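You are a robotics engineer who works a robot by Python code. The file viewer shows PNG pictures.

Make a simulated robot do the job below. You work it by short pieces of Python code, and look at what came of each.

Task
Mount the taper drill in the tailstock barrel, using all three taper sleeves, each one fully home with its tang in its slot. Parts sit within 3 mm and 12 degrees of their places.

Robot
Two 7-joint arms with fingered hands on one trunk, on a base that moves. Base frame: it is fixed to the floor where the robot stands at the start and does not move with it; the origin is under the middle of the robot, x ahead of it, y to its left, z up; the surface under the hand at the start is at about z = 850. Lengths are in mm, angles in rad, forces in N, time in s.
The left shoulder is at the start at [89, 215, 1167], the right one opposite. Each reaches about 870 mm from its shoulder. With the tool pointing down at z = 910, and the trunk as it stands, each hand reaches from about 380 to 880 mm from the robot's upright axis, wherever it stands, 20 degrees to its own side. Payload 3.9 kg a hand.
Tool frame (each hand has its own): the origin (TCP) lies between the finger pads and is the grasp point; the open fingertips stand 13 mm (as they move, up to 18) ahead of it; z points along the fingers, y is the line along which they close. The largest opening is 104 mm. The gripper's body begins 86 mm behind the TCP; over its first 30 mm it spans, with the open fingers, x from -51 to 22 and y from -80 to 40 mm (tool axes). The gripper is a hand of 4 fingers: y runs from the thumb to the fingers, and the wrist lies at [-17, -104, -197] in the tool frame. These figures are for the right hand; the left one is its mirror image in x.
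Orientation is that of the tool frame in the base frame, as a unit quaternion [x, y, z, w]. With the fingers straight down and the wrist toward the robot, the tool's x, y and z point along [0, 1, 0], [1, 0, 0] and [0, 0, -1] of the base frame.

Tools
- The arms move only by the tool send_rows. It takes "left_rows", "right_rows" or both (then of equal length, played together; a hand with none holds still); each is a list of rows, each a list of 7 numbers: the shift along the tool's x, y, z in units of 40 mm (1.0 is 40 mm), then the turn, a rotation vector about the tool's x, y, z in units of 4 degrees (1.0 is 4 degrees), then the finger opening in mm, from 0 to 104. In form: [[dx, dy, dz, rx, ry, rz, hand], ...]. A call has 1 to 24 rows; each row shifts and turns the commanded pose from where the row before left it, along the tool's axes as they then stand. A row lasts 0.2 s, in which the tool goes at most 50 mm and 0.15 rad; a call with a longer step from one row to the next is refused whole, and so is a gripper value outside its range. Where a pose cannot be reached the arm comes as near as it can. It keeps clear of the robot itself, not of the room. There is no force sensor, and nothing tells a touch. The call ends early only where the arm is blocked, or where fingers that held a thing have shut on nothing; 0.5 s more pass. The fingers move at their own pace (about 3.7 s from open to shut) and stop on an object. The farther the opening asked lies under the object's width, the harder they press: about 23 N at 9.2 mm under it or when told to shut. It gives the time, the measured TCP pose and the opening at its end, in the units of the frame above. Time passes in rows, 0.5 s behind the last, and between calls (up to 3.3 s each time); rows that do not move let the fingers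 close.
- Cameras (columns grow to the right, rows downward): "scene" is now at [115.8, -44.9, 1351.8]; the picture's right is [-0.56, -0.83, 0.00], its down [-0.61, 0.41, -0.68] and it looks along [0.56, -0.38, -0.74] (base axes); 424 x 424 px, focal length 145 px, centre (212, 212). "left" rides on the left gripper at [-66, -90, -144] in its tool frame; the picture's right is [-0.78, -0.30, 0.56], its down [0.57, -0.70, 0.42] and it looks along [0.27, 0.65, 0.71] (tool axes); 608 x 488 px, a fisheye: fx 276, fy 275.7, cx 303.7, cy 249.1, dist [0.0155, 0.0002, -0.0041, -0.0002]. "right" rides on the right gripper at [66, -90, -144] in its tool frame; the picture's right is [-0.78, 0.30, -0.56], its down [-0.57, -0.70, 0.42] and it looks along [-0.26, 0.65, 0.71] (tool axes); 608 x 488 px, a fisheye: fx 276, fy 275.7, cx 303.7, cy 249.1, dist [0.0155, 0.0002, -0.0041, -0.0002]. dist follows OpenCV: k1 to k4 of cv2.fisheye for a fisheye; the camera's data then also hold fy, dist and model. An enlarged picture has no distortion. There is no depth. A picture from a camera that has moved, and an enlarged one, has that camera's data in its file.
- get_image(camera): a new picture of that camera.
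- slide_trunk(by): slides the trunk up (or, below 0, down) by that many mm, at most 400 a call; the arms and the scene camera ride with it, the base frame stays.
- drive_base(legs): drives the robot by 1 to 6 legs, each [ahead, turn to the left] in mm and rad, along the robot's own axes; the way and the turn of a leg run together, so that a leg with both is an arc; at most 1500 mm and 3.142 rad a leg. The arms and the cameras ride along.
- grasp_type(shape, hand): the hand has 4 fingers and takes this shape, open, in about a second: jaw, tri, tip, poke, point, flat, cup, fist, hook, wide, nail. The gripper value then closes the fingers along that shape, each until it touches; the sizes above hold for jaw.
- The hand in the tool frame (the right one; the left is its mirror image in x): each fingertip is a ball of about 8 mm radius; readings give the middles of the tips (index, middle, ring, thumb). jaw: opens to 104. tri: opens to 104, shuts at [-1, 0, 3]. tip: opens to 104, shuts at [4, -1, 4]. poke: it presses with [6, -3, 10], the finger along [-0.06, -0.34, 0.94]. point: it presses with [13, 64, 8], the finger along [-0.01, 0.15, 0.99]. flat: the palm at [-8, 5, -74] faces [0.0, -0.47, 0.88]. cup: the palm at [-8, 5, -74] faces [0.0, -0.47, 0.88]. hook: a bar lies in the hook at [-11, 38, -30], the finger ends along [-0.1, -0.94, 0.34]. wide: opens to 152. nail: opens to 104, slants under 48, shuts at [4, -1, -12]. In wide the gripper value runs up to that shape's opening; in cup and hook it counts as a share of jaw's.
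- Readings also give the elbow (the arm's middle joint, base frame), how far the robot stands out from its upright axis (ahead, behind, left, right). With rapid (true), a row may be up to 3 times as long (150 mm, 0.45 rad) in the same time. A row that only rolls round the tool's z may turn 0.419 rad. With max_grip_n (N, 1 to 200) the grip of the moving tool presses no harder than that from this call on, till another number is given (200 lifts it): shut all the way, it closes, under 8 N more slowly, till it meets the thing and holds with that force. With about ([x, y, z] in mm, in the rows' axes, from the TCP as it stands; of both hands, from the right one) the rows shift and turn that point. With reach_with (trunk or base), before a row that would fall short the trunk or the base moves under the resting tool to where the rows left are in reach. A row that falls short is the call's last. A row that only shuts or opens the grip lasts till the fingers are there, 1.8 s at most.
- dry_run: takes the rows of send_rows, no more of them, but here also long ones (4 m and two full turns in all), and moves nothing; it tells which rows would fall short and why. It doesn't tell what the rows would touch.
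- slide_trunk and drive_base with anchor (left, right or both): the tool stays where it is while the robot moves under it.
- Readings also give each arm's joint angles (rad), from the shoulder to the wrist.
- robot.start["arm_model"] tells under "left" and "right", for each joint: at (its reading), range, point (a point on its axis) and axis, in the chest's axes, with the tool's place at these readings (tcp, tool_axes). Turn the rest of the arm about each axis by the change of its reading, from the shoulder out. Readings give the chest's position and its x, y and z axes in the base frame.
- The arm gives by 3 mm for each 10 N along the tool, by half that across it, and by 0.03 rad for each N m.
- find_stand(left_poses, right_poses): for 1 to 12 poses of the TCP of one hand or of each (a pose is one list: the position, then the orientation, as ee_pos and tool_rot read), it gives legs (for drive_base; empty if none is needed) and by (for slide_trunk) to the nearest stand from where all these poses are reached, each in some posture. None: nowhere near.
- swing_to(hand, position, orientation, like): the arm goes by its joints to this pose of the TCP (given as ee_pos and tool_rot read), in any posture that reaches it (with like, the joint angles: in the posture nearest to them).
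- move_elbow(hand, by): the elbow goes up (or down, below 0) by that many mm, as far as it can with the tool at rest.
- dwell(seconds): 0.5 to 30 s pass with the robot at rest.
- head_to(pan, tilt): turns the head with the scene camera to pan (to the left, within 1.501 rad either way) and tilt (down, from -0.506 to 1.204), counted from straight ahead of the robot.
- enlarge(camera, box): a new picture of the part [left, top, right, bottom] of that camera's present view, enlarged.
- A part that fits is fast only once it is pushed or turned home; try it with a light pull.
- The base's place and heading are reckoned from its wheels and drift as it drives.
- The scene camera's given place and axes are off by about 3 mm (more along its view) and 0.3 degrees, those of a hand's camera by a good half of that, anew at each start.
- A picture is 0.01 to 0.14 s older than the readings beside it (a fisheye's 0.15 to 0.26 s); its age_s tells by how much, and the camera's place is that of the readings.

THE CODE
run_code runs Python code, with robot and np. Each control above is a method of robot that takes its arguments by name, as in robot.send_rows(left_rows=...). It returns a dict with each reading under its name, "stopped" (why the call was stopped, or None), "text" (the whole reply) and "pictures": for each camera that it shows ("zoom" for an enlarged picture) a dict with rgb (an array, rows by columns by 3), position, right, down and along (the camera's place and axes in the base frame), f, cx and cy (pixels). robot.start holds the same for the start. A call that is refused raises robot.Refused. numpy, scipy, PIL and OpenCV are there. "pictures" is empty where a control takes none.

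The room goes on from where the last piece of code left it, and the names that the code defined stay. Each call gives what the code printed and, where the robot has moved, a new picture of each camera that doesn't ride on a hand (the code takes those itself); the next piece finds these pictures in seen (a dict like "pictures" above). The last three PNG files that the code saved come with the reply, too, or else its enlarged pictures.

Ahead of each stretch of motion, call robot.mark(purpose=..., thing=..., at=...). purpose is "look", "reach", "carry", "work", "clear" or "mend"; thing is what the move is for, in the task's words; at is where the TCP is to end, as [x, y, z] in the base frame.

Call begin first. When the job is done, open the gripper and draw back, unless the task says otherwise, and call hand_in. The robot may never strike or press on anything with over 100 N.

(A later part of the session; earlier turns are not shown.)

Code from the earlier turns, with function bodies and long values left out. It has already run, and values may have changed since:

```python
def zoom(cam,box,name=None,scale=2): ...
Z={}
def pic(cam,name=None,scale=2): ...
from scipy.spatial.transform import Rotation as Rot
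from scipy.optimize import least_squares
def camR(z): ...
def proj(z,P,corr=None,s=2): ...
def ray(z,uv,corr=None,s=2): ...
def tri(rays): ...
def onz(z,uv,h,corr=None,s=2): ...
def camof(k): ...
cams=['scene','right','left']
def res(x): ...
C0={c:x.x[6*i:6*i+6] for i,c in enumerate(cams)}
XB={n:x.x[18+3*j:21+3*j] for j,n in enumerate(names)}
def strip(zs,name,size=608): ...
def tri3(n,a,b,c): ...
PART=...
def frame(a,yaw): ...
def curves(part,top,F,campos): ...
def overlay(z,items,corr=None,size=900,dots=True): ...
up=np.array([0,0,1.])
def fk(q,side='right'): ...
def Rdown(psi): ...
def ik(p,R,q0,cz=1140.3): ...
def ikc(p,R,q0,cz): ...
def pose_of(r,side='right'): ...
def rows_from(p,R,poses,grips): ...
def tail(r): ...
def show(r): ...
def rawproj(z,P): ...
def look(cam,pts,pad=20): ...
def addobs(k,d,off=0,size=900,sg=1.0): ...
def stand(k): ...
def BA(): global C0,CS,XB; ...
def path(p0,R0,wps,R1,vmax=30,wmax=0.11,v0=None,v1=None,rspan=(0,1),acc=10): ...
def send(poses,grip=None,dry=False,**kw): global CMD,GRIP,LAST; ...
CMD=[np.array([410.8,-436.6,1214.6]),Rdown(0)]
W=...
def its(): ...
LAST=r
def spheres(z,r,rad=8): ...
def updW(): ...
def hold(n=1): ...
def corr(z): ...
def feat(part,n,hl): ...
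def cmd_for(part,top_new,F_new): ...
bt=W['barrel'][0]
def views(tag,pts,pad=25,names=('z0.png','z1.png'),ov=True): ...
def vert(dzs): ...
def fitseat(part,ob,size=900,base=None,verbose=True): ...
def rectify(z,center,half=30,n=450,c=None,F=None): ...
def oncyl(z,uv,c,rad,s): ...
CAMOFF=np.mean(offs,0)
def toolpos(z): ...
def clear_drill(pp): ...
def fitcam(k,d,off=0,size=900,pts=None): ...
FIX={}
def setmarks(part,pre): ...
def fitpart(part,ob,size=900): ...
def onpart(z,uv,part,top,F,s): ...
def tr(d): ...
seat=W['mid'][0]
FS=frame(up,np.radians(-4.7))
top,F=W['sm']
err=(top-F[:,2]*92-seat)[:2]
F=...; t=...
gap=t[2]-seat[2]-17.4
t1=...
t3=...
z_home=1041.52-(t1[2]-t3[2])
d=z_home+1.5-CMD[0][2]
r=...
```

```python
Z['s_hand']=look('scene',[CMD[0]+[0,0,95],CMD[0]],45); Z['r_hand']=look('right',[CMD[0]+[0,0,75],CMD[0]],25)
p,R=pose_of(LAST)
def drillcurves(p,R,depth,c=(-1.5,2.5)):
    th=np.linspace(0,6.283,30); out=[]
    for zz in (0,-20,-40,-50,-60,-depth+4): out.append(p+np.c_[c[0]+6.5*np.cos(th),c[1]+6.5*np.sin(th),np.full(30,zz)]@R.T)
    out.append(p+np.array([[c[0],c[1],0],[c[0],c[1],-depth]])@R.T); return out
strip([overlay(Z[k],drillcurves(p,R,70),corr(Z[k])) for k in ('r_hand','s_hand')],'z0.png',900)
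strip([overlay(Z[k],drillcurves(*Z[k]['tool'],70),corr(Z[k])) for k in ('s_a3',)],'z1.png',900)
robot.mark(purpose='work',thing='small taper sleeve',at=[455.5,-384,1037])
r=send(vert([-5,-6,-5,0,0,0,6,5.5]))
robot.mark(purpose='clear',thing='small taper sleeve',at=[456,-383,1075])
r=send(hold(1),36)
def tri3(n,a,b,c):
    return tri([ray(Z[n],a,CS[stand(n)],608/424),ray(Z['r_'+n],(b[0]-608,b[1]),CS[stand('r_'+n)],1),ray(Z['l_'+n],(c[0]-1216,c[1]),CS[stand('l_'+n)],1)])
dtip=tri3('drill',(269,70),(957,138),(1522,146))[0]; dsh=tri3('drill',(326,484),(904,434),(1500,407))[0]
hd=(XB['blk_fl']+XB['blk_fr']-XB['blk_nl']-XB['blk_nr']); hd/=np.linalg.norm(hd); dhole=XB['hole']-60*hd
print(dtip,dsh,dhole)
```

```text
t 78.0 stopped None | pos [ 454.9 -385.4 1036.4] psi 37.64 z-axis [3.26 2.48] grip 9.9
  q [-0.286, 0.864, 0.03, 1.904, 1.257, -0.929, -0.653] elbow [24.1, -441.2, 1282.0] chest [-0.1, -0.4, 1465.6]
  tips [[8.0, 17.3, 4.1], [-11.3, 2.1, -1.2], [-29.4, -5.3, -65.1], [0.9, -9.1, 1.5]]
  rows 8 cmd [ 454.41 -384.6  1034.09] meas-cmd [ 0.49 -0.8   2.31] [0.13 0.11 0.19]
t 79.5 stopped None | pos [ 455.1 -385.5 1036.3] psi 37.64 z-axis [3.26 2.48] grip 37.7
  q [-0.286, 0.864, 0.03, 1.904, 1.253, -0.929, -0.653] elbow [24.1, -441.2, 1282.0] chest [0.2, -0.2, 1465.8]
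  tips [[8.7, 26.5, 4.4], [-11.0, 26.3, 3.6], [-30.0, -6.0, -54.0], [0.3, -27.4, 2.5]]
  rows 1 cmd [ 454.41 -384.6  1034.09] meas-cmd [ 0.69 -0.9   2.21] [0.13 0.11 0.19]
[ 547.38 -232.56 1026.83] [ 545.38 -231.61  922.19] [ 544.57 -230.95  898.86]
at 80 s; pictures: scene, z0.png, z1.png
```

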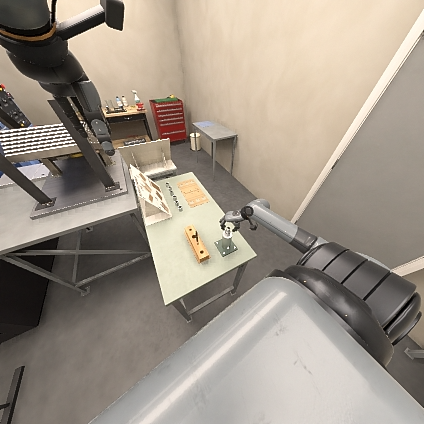

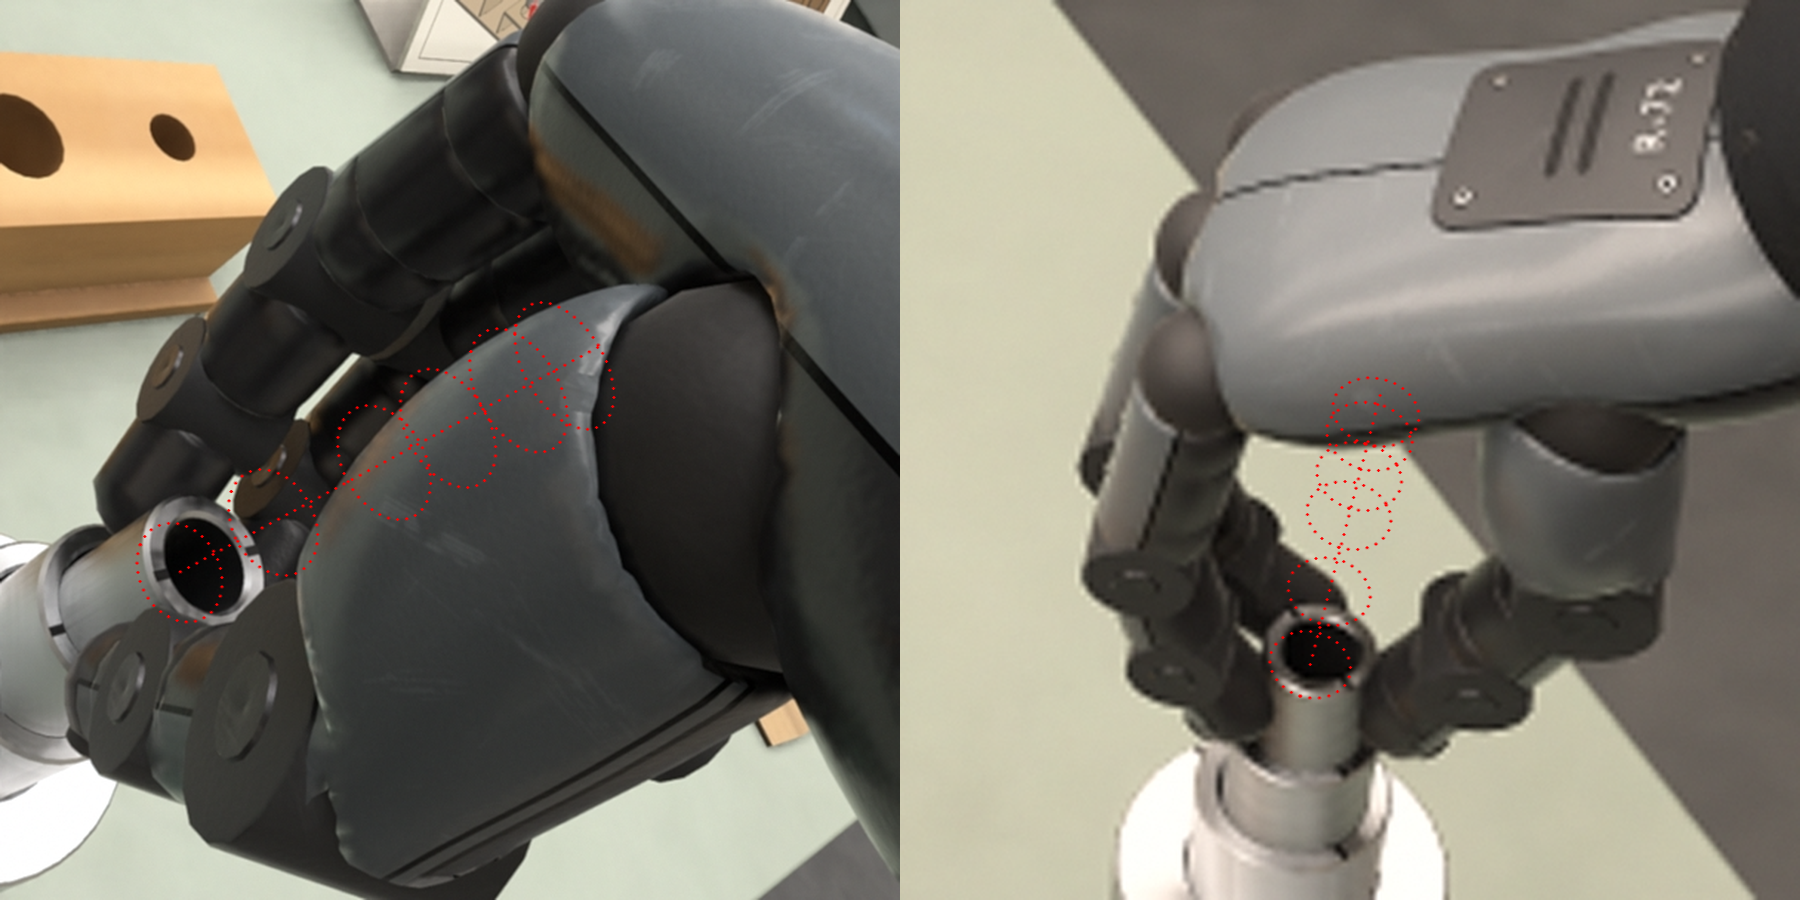

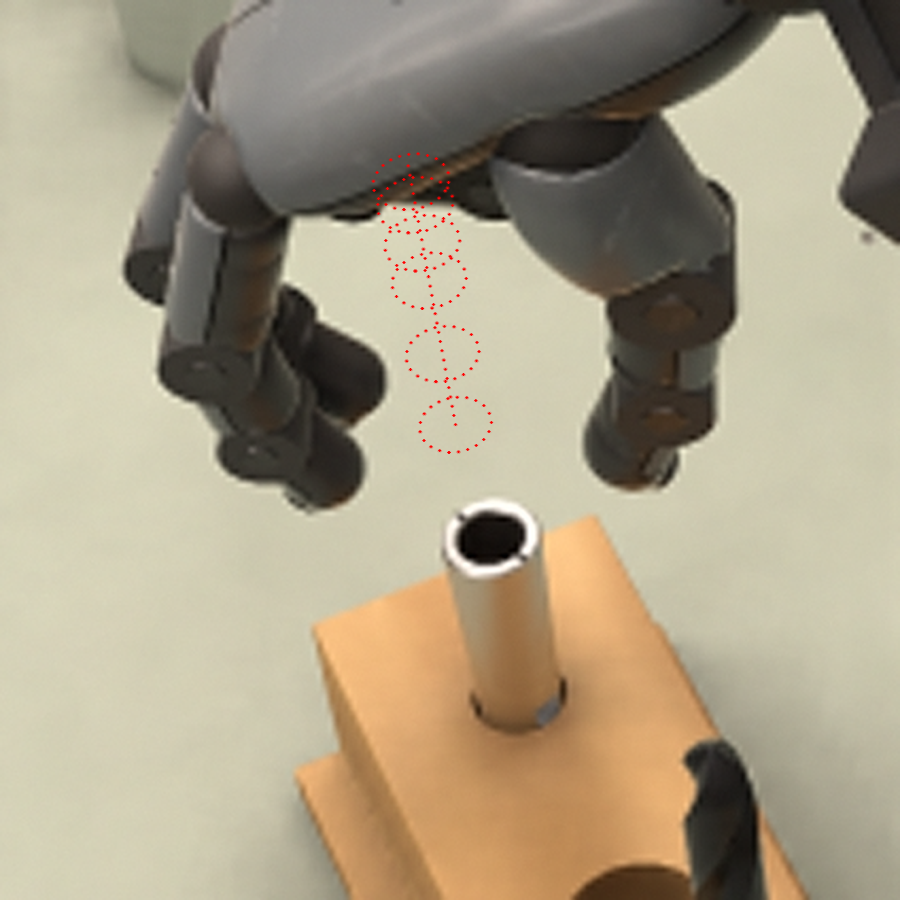

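```python
Rd=Rdown(36); dgrip=dhole+(dtip-dhole)*(54/128)
tgt=np.r_[dgrip[:2],975]-Rd@np.array([-1.7,2.0,0])-[0.5,-0.3,1]
pp=path(*CMD,[(454.8,-384,1068),(495,-315,1082),(tgt[0]-3,tgt[1]-6,1064),(tgt[0],tgt[1],1040),tgt],Rd,vmax=22,acc=6,wmax=0.14,rspan=(0.12,0.6))
d=send(pp+[(tgt-[0,0,20],Rd)],36,dry=True)
if 'every row is in reach' in d['text']:
    robot.mark(purpose='reach',thing='taper drill',at=[float(tgt[0]),float(tgt[1]),957])
    r=send(pp+[pp[-1]]*2,36)
    ad=(dtip-dhole)/np.linalg.norm(dtip-dhole)
    W['shank']=(dtip-ad*104.5,frame(ad,0))
    Z['r_a4']=look('right',[dhole,CMD[0],XB['hole']],22)
    Z['s_a4']=look('scene',[dhole,dtip+[0,0,20]],40)
    Z['l_b4']=look('left',[bt+[0,0,60],bt-[0,0,115]],32)
    Z['s_b4']=look('scene',[bt+[0,0,60],bt-[0,0,115]],32)
    strip([overlay(Z[k],its()[4:]+spheres(Z[k],LAST),corr(Z[k])) for k in ('r_a4','s_a4')],'z0.png',900)
    strip([Z[k] for k in ('l_b4','s_b4')],'z1.png',900)
```

```text
18 rows; every row is in reach
right fingertips at the last pose, as now bent (base frame): [[559.0, -208.0, 952.0], [570.0, -225.0, 952.0], [555.0, -259.0, 1010.0], [521.0, -247.0, 954.0]]
t 83.4 stopped None | pos [ 542.9 -231.8  977.1] psi 36.10 z-axis [0. 0.] grip 37.7
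  q [0.115, 0.641, -0.447, 1.676, 0.766, -0.862, -0.232] elbow [132.1, -384.0, 1230.9] chest [0.3, -0.1, 1465.8]
  tips [[8.7, 26.5, 4.4], [-11.0, 26.3, 3.6], [-30.0, -6.0, -54.0], [0.3, -27.4, 2.5]]
  rows 19 cmd [ 542.64 -231.13  974.  ] meas-cmd [ 0.26 -0.67  3.1 ] [0.  0.  0.1]
at 83 s; pictures: scene, z0.png, z1.png
```

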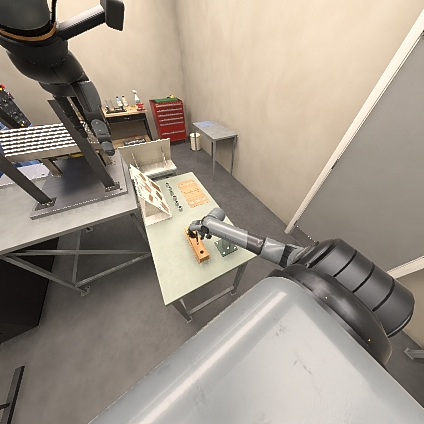

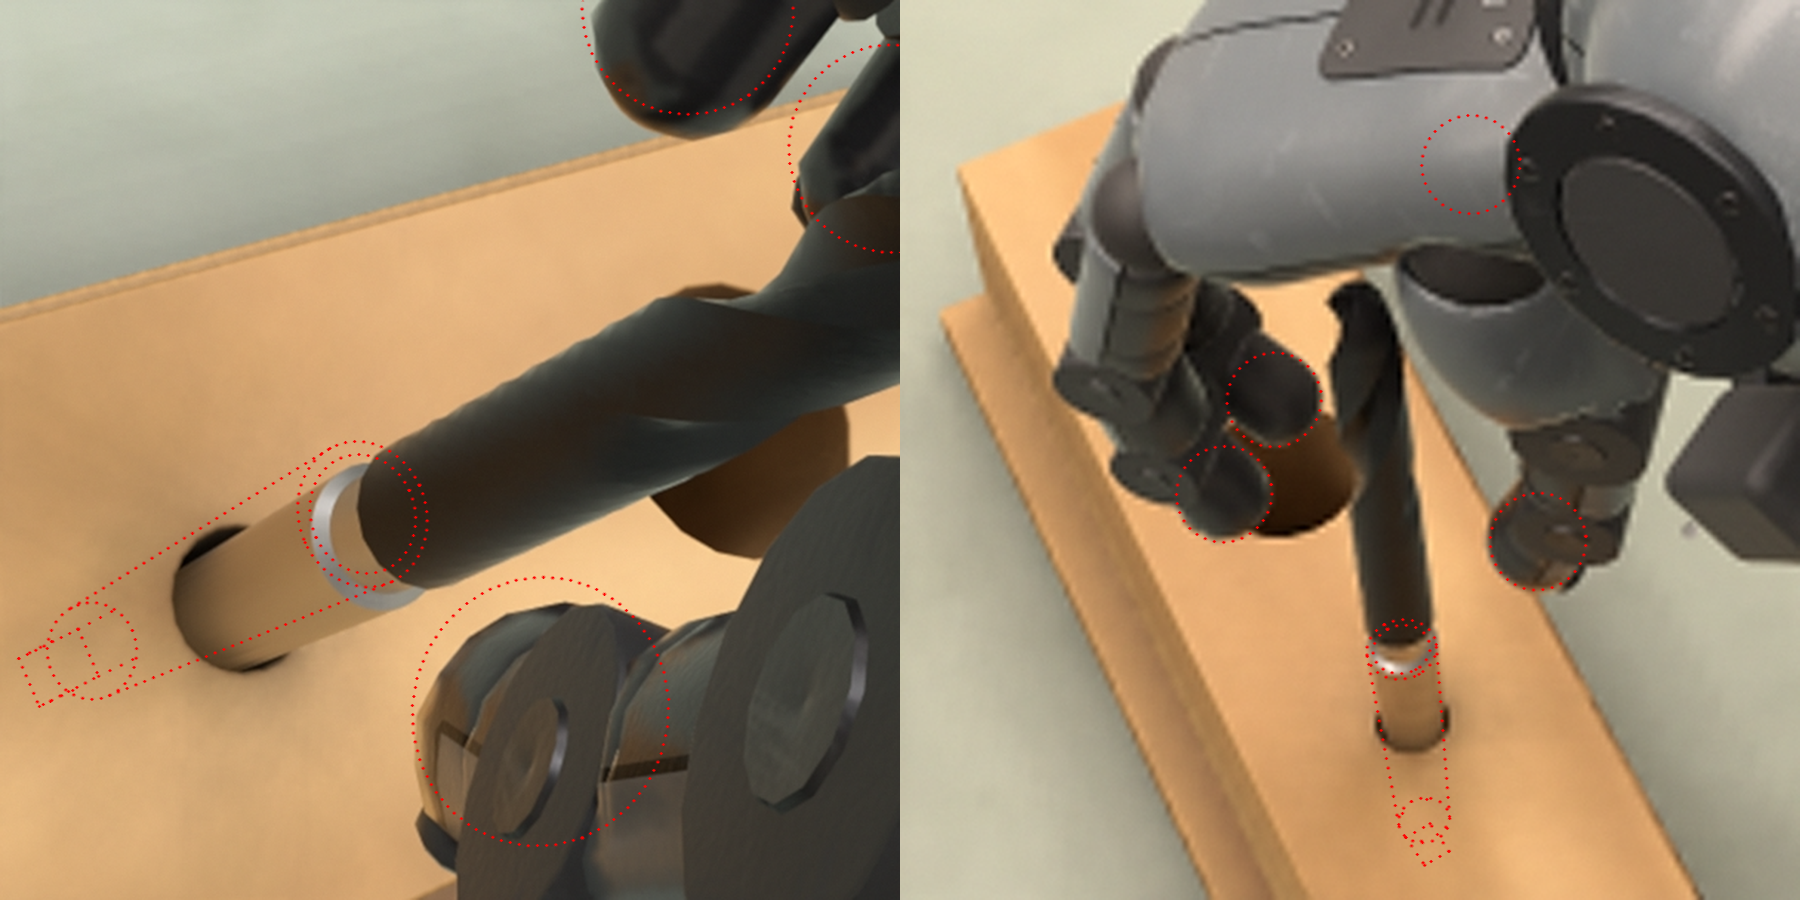

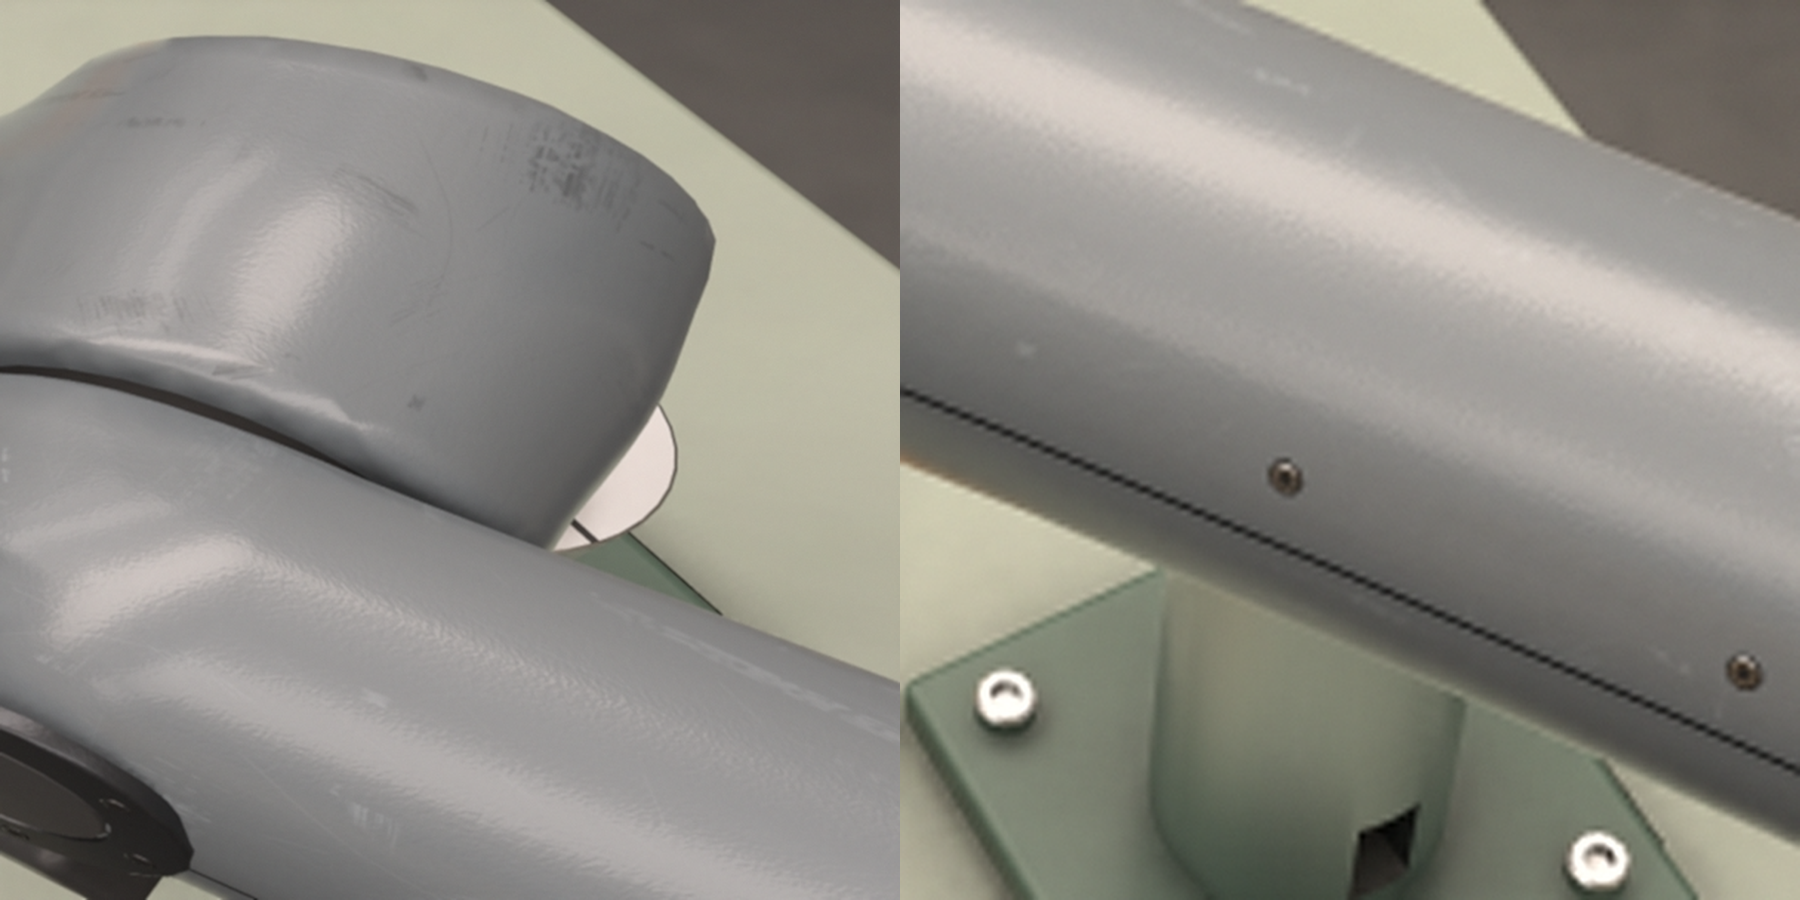

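```python
rz=[z for k,z in Z.items() if z.get('cam')=='right' and 'tool' in z]
RCT=Rot.from_matrix([z['tool'][1].T@camR(z) for z in rz]).mean().as_matrix()
print('cam offset now',np.mean([z['tool'][1].T@(z['position']-z['tool'][0]) for z in rz],0),CAMOFF)
def toolcam(z): return dict(z,position=CAMOFF,right=RCT[:,0],down=RCT[:,1],along=RCT[:,2])
zt=toolcam(Z['r_a4']); s=900/608
q=onz(zt,(376,536),976.5-922.2,C0['right'],s); print('shank top in tool',q,'index',onz(zt,(692,42),4,C0['right'],s))
qg=q+Rd.T@(ad*32); print('axis at grip height',qg, 'by readings',Rd.T@(dgrip-pose_of(LAST)[0]))
shift=Rd@np.array([qg[0]+2.0,qg[1]-2.5,0]); print(shift)
assert np.linalg.norm(shift)<3
g=CMD[0]+shift+[0,0,-19.5]
robot.mark(purpose='reach',thing='taper drill',at=[float(g[0]),float(g[1]),957])
pp=path(*CMD,[g],Rd,vmax=8,acc=5)
r=send(pp+[pp[-1]],[24]*len(pp)+[3])
Z['r_g4']=look('right',[dhole,CMD[0]+[0,0,15]],22)
Z['s_g4']=look('scene',[dhole,dtip+[0,0,20]],40)
strip([overlay(Z[k],its()[4:],corr(Z[k])) for k in ('r_g4','s_g4')],'z0.png',900)
```

```text
cam offset now [  65.24  -90.94 -143.68] [  65.19  -90.7  -143.84]
shank top in tool [-2.09  2.51 54.3 ] index [ 7.94 25.95  4.  ]
axis at grip height [-2.83  2.84 22.31] by readings [-1.54  2.41 24.25]
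[ 0.76 -0.47  0.  ]
t 86.0 stopped None | pos [ 543.8 -232.4  957.6] psi 36.10 z-axis [0. 0.] grip 4.9
  q [0.126, 0.62, -0.464, 1.614, 0.768, -0.822, -0.26] elbow [133.5, -377.5, 1225.7] chest [0.1, -0.1, 1465.8]
  tips [[8.0, 8.6, 4.2], [-11.1, 9.0, 2.9], [-30.1, -7.0, -58.8], [0.4, -10.1, 1.6]]
  rows 5 cmd [ 543.4 -231.6  954.5] meas-cmd [ 0.4 -0.8  3.1] [ 0.  -0.   0.1]
at 86 s; pictures: scene, z0.png
```

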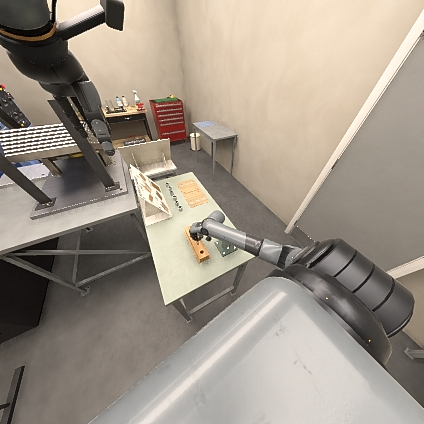

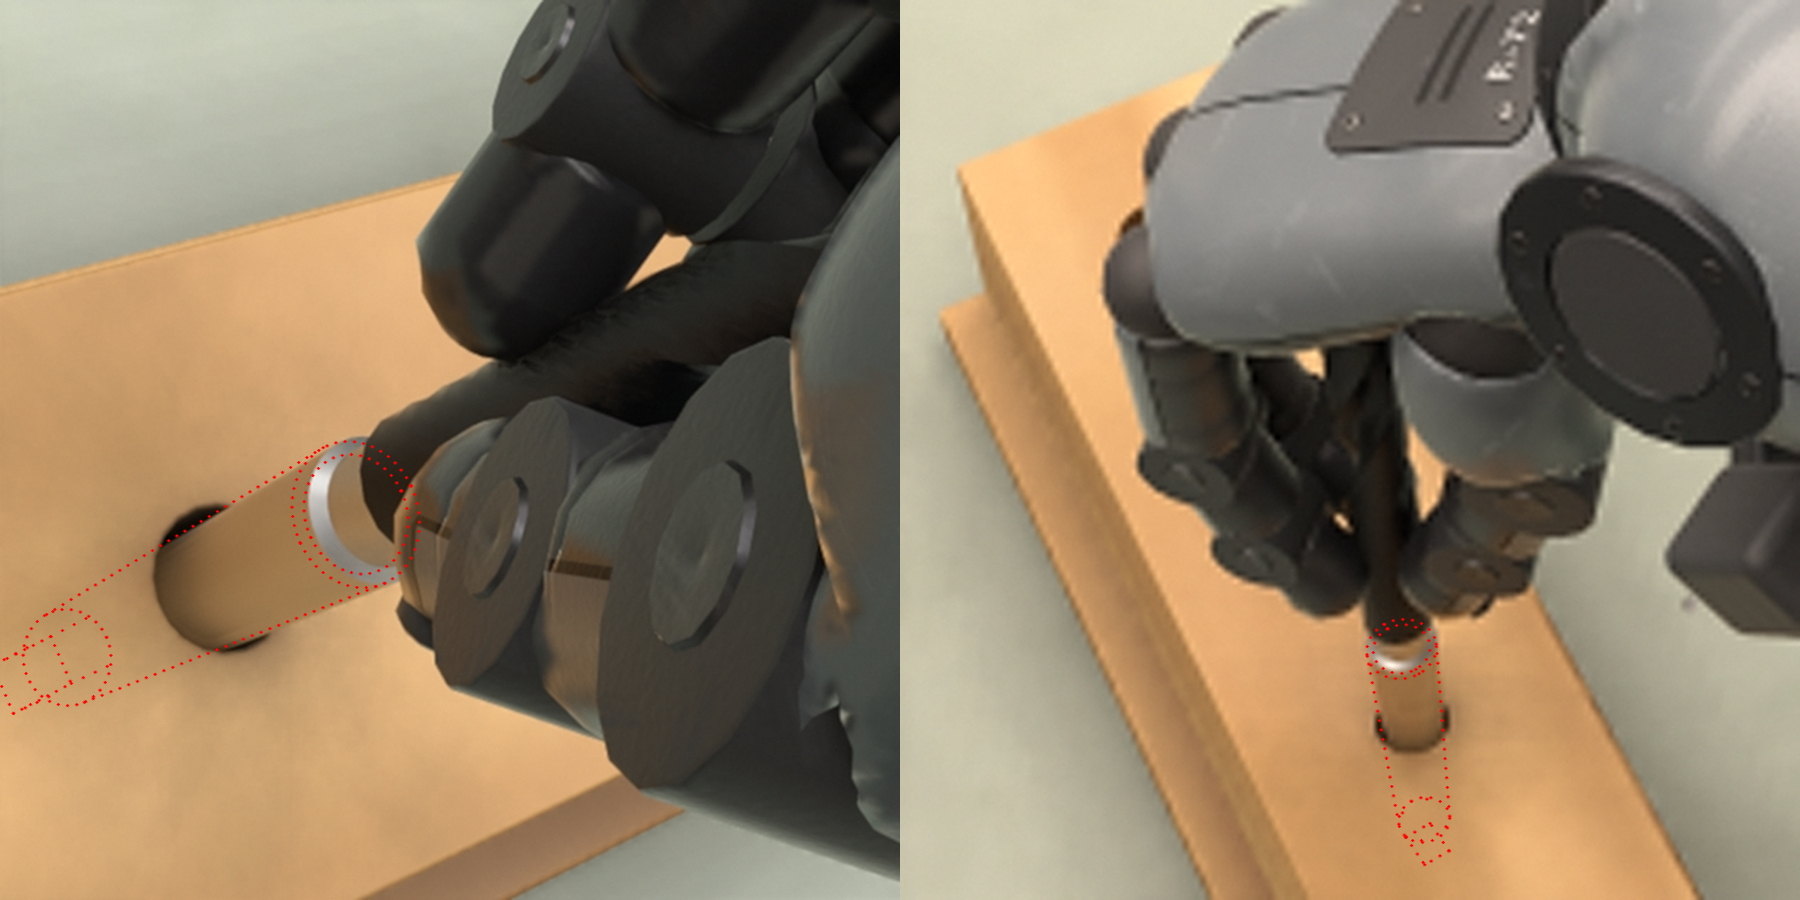

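```python
robot.mark(purpose='carry',thing='taper drill',at=[455,-383,1084])
pp=path(*CMD,[g+[0,0,80]],Rd,vmax=16,acc=5)
r=send(pp+[pp[-1]]*2)
W['shank']=(W['shank'][0]+[0,0,80],W['shank'][1])
tg=W['shank'][0]-ad*65.5
Z['r_d1']=look('right',[tg,CMD[0]],18); Z['r_d1b']=look('right',[tg+[0,0,8]],18)
Z['s_d1']=look('scene',[tg,CMD[0]],20); Z['l_d1']=look('left',[tg,CMD[0]],20)
strip([Z[k] for k in ('r_d1','s_d1')],'z0.png',900); strip([Z[k] for k in ('r_d1b','l_d1')],'z1.png',900)
```

```text
t 88.4 stopped None | pos [ 544.7 -232.5 1035.7] psi 36.10 z-axis [0. 0.] grip 4.7
  q [0.115, 0.705, -0.393, 1.831, 0.789, -0.984, -0.155] elbow [130.3, -401.0, 1246.2] chest [0.4, -0.2, 1465.8]
  tips [[8.0, 8.6, 4.2], [-11.1, 9.0, 2.9], [-29.8, -4.0, -62.1], [0.1, -11.2, 3.1]]
  rows 10 cmd [ 543.4 -231.6 1034.5] meas-cmd [ 1.3 -0.9  1.2] [ 0.  -0.   0.1]
at 88 s; pictures: scene, z0.png, z1.png
```

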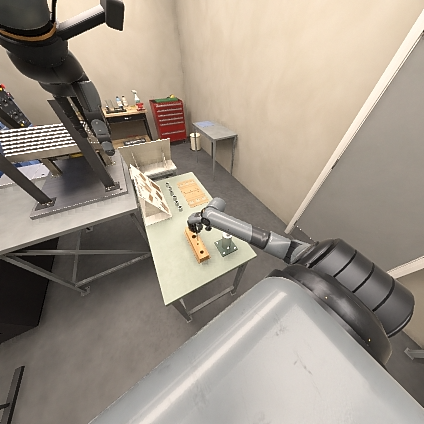

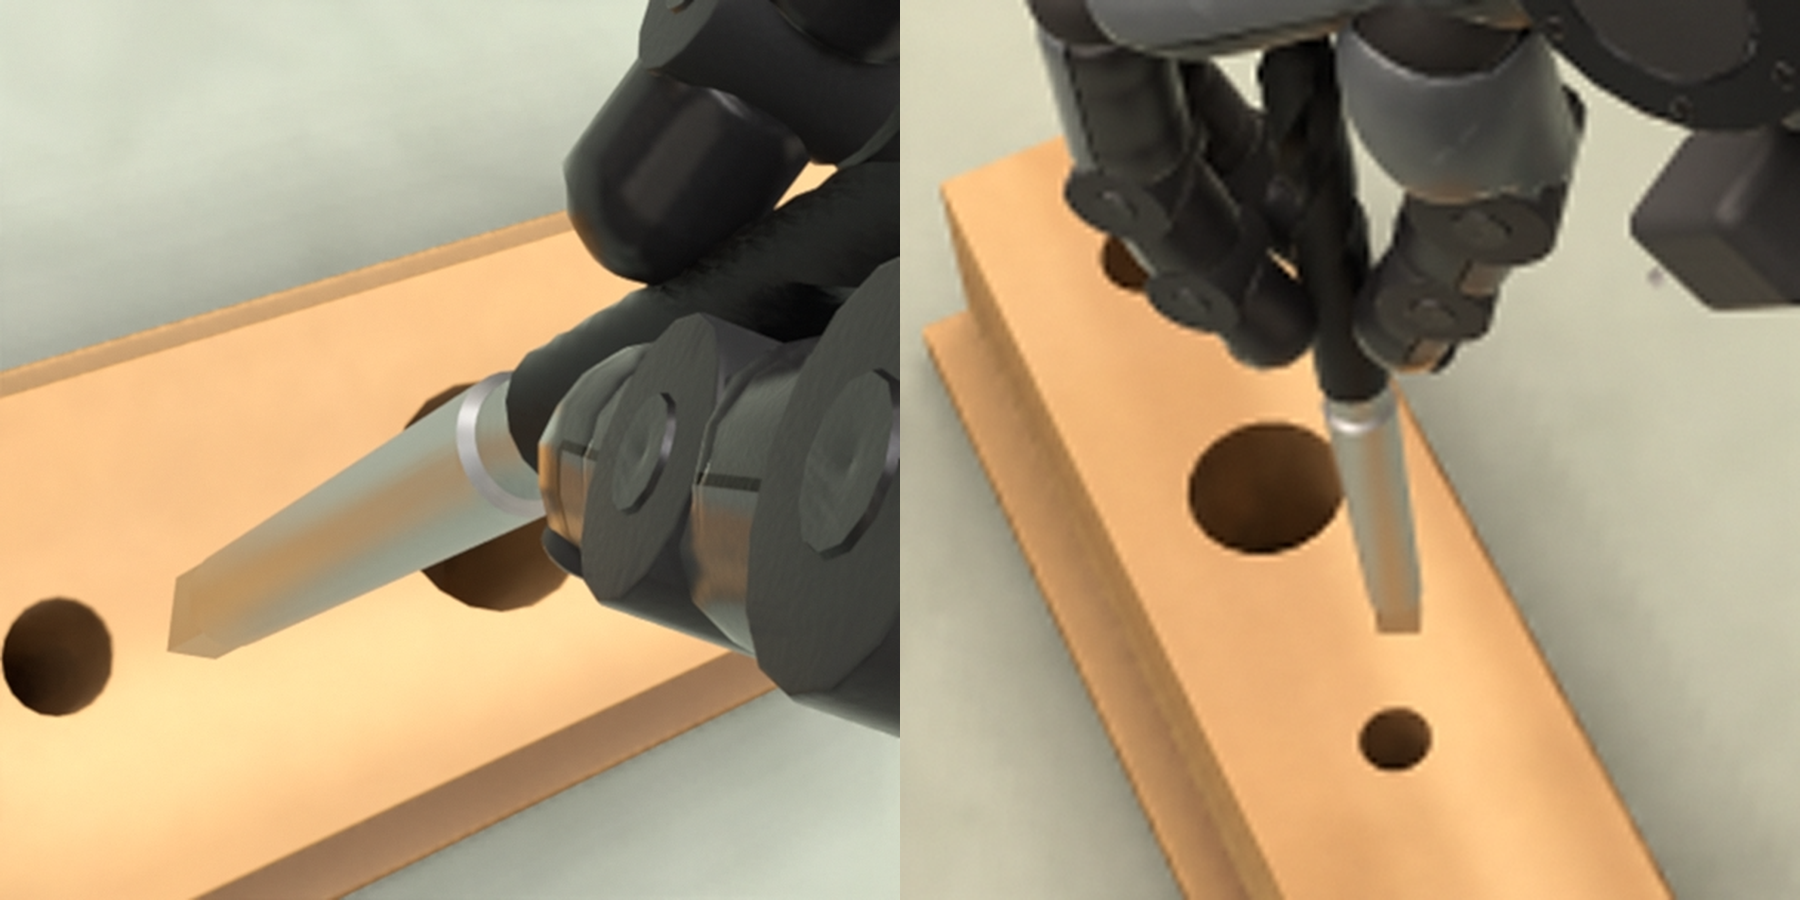

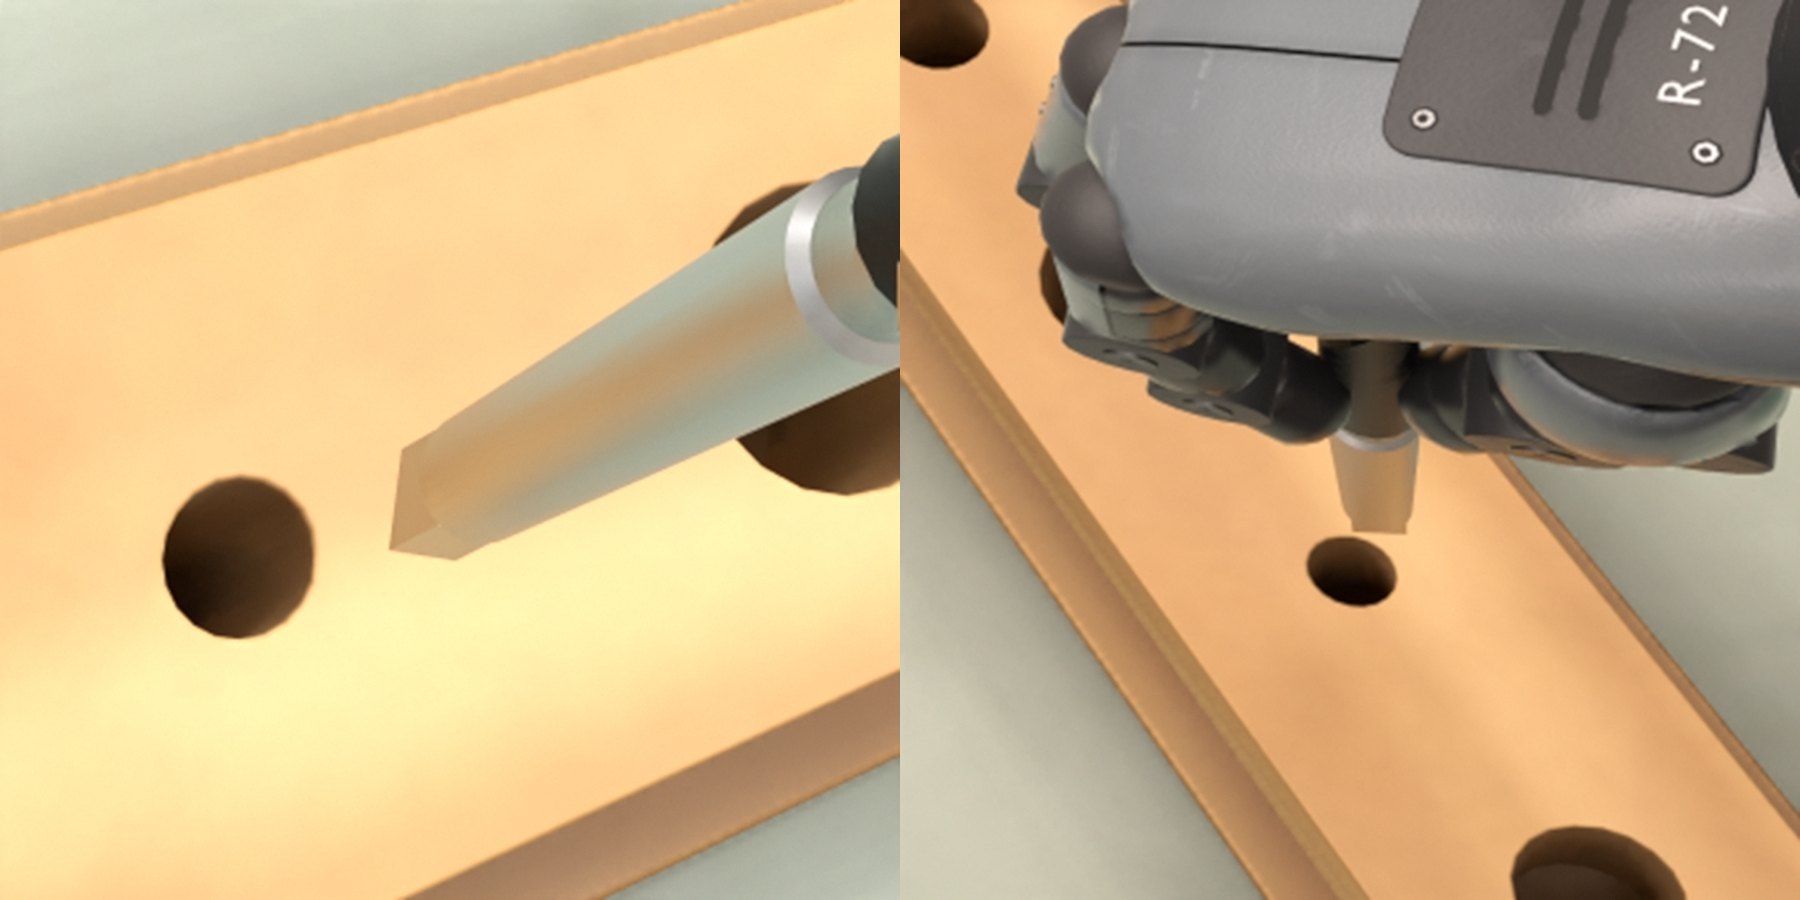

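```python
A,B,C=[onz(Z['r_d1b'],uv,tg[2],corr(Z['r_d1b']),900/608) for uv in ((402,451),(389,549),(456,560))]
print('AB',np.linalg.norm(A-B),np.degrees(np.arctan2(*(A-B)[1::-1])),'BC',np.linalg.norm(C-B),np.degrees(np.arctan2(*(C-B)[1::-1])))
FIX['dhole']=dhole
from scipy.ndimage import map_coordinates, gaussian_filter
def edgepts(k,p0,p1,off=0,n=12,half=7,size=900):
    """sub-pixel points along a nearly straight edge given by two rough points"""
    z=Z[k]; s=size/z['rgb'].shape[1]; im=gaussian_filter(z['rgb'].astype(float),(0.8,0.8,0))
    a=(np.array(p0,float)-[off,0])/s; b=(np.array(p1,float)-[off,0])/s; t=(b-a)/np.linalg.norm(b-a); nn=np.array([-t[1],t[0]])
    u=np.arange(-half/s,half/s,0.1); out=[]
    for f in np.linspace(0,1,n):
        pr=0
        for w in (-1,0,1):
            P=a+f*(b-a)+w*t+u[:,None]*nn-0.5
            pr=pr+np.stack([map_coordinates(im[...,c],[P[:,1],P[:,0]],order=1) for c in range(3)],1)
        gr=gaussian_filter(np.linalg.norm(np.gradient(pr,axis=0),axis=1),5); out.append((a+f*(b-a)+u[np.argmax(gr)]*nn)*s+[off,0])
    return np.array(out)
def fitdrill(ob,sil,size=900):
    part='shank'; top0,F0=W[part]; m=PART[part]; hl0=m.get('hl',3.8); P0=dict(XB); P0.update(FIX)
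    def unpack(x): return top0+x[:3],Rot.from_rotvec(x[3:6]).as_matrix()@F0
    def cc(z,x): i=cams.index(z['cam']); return C0[z['cam']]+x[7+6*i:13+6*i]
    def res(x):
        top,F=unpack(x); out=[[x[6]/0.5],x[7:25]/np.tile([1,1,1,.002,.002,.002],3),[x[25]/0.15]]
        for k,(off,d) in ob.items():
            z=Z[k]; s=size/z['rgb'].shape[1]
            for n,uv in d.items():
                P=P0[n] if n in P0 else top+F@feat(part,n,hl0+x[6])
                out.append((proj(z,P,cc(z,x),s)+[off,0]-uv)/(1.8 if z['cam']=='scene' else 1.2))
        for k,off,pts in sil:
            z=Z[k]; s=size/z['rgb'].shape[1]; e=[]
            for uv in pts:
                p,d=ray(z,uv-[off,0],cc(z,x),s); p=F.T@(p-top); d=F.T@d
                t=-(p[:2]@d[:2])/(d[:2]@d[:2]); Q=p+t*d; e.append(np.hypot(*Q[:2])-(m['rt']+x[25]+m['k']*Q[2]))
            out.append(np.array(e)/(0.4 if z['cam']=='scene' else 0.15))
        return np.concatenate(out)
    s=least_squares(res,np.zeros(26),x_scale='jac',loss='soft_l1',f_scale=2); top,F=unpack(s.x)
    for k in list(ob)+[q[0] for q in sil]: Z[k]['corr']=cc(Z[k],s.x)
    W[part]=(top,F); sd=np.sqrt(np.diag(np.linalg.inv(s.jac.T@s.jac))); m['hl']=hl0+s.x[6]
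    print('resid',np.round(s.fun[26:],1),'hl',round(m['hl'],2),'dr',round(s.x[25],2))
    print('top',top,'bottom',top-F[:,2]*m['L'],'tilt deg',np.degrees(F[:2,2]),'yaw %.2f'%np.degrees(np.arctan2(F[1,0],F[0,0])),'sd',sd[:3],np.degrees(sd[3:6]))
W['shank']=(W['shank'][0],frame(ad,np.arctan2(*(A-B)[1::-1])))
sil=[('r_d1b',0,edgepts('r_d1b',(470,410),(700,262),n=6)),('r_d1b',0,edgepts('r_d1b',(530,528),(720,445),n=6)),
     ('s_d1',900,edgepts('s_d1',(1335,460),(1366,580),900,n=5)),('s_d1',900,edgepts('s_d1',(1405,480),(1418,580),900,n=5))]
fitdrill({'r_d1b':(0,dict(tfl=(402,451),tnl=(389,549),tnr=(456,560),dhole=(239,557))),
          's_d1':(900,dict(tfl=(1377,633),tnl=(1421,633),dhole=(1395,739),hole=(1267,488))),
          'l_d1':(900,dict(tfl=(1353,530),tnl=(1407,534),dhole=(1351,571)))},sil)
strip([overlay(Z[k],its()[4:],corr(Z[k])) for k in ('r_d1b','s_d1')],'z0.png',900)
seat=bt+[-0.3,-0.4,58.1]; FD=frame(up,np.radians(-6.5))
pa,Ra=cmd_for('shank',seat+[0,0,65.5+12],FD); print(pa,np.degrees(np.arctan2(Ra[1,1],Ra[0,1])),Ra[:,2])
pp=path(*CMD,[(535,-245,1085),(505,-300,1140),(478,-345,1157),pa],Ra,vmax=22,acc=5,wmax=0.12,rspan=(0.05,0.95))
send(pp+[(pa-[0,0,95],Ra)],3,dry=True);
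```

```text
AB 7.101599486381982 56.35309786333019 BC 5.2615635657239626 -34.515583593234396
resid [ 0.2 -0.3  0.2 -0.2 -1.2 -0.5  0.9  0.4  0.4  0.2  0.4  0.6 -0.4 -0.4 -0.1 -0.2  0.2  0.1  0.1 -0.1 -0.1 -0.2 -0.1 -0.1  0.   0.  -0.   0.   0.3 -0.1  0.4
 -0.3 -0.3  0.1 -0.4  0.3  0.1  0.2] hl 3.61 dr 0.0
top [ 545.71 -233.24 1002.73] bottom [ 543.74 -234.11  937.26] tilt deg [1.72 0.76] yaw 55.93 sd [0.99 0.21 0.64] [0.15 0.87 0.73]
[ 455.76 -379.78 1154.14] -26.411623888099406 [ 0.03 -0.02 -1.  ]
16 rows; every row is in reach
right fingertips at the last pose, as now bent (base frame): [[468.0, -377.0, 1057.0], [459.0, -394.0, 1058.0], [437.0, -403.0, 1123.0], [446.0, -375.0, 1058.0]]
at 88 s; pictures: scene, z0.png
```

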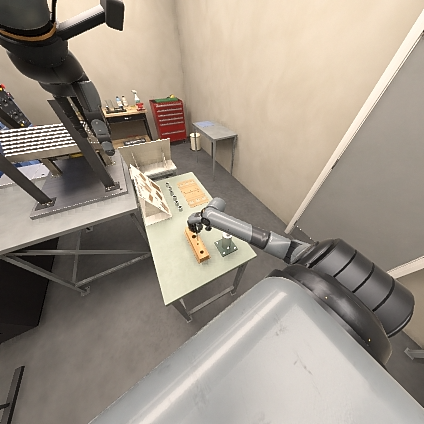

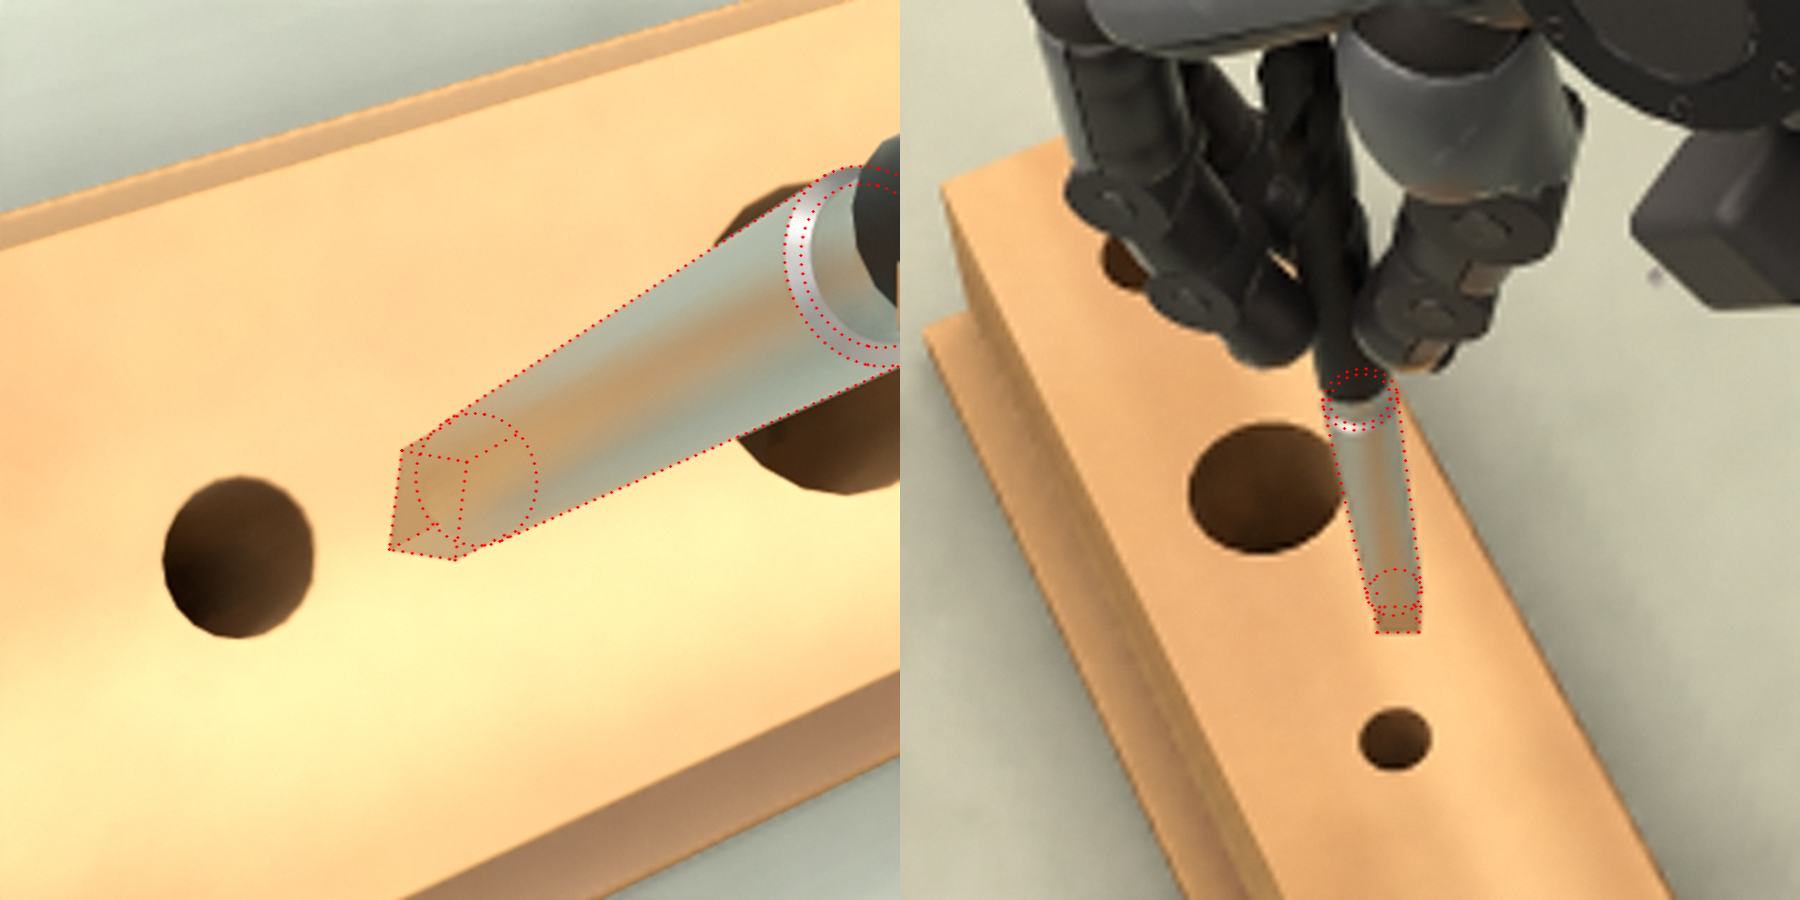

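```python
r=send(pp+[pp[-1]]*2,3)
W['shank']=(seat+[0,0,65.5+12],FD)
def hoverviews(t):
    Z['r_'+t]=look('right',[bt,CMD[0]-[0,0,15]],20)
    Z['r_'+t+'b']=look('right',[bt+[0,0,20],seat+[0,0,25]],20)
    Z['s_'+t]=look('scene',[bt,CMD[0]-[0,0,30]],28)
    Z['l_'+t]=look('left',[bt,CMD[0]-[0,0,30]],26)
    strip([Z[k] for k in ('r_'+t,'s_'+t)],'z0.png',900)
    strip([Z[k] for k in ('r_'+t+'b','l_'+t)],'z1.png',900)
hoverviews('h6')
```

```text
t 91.9 stopped None | pos [ 456.6 -378.4 1155.5] psi -26.24 z-axis [ 1.43 -1.  ] grip 4.6
  q [-0.25, 0.593, -0.014, 2.292, 0.145, -1.435, 0.747] elbow [24.8, -386.8, 1230.9] chest [0.5, -0.2, 1465.9]
  tips [[8.0, 8.6, 4.2], [-11.1, 9.0, 2.9], [-30.0, -5.7, -61.8], [0.1, -11.2, 3.1]]
  rows 17 cmd [ 455.76 -379.78 1154.14] meas-cmd [0.84 1.38 1.36] [0.17 0.04 0.18]
at 92 s; pictures: scene, z0.png, z1.png
```

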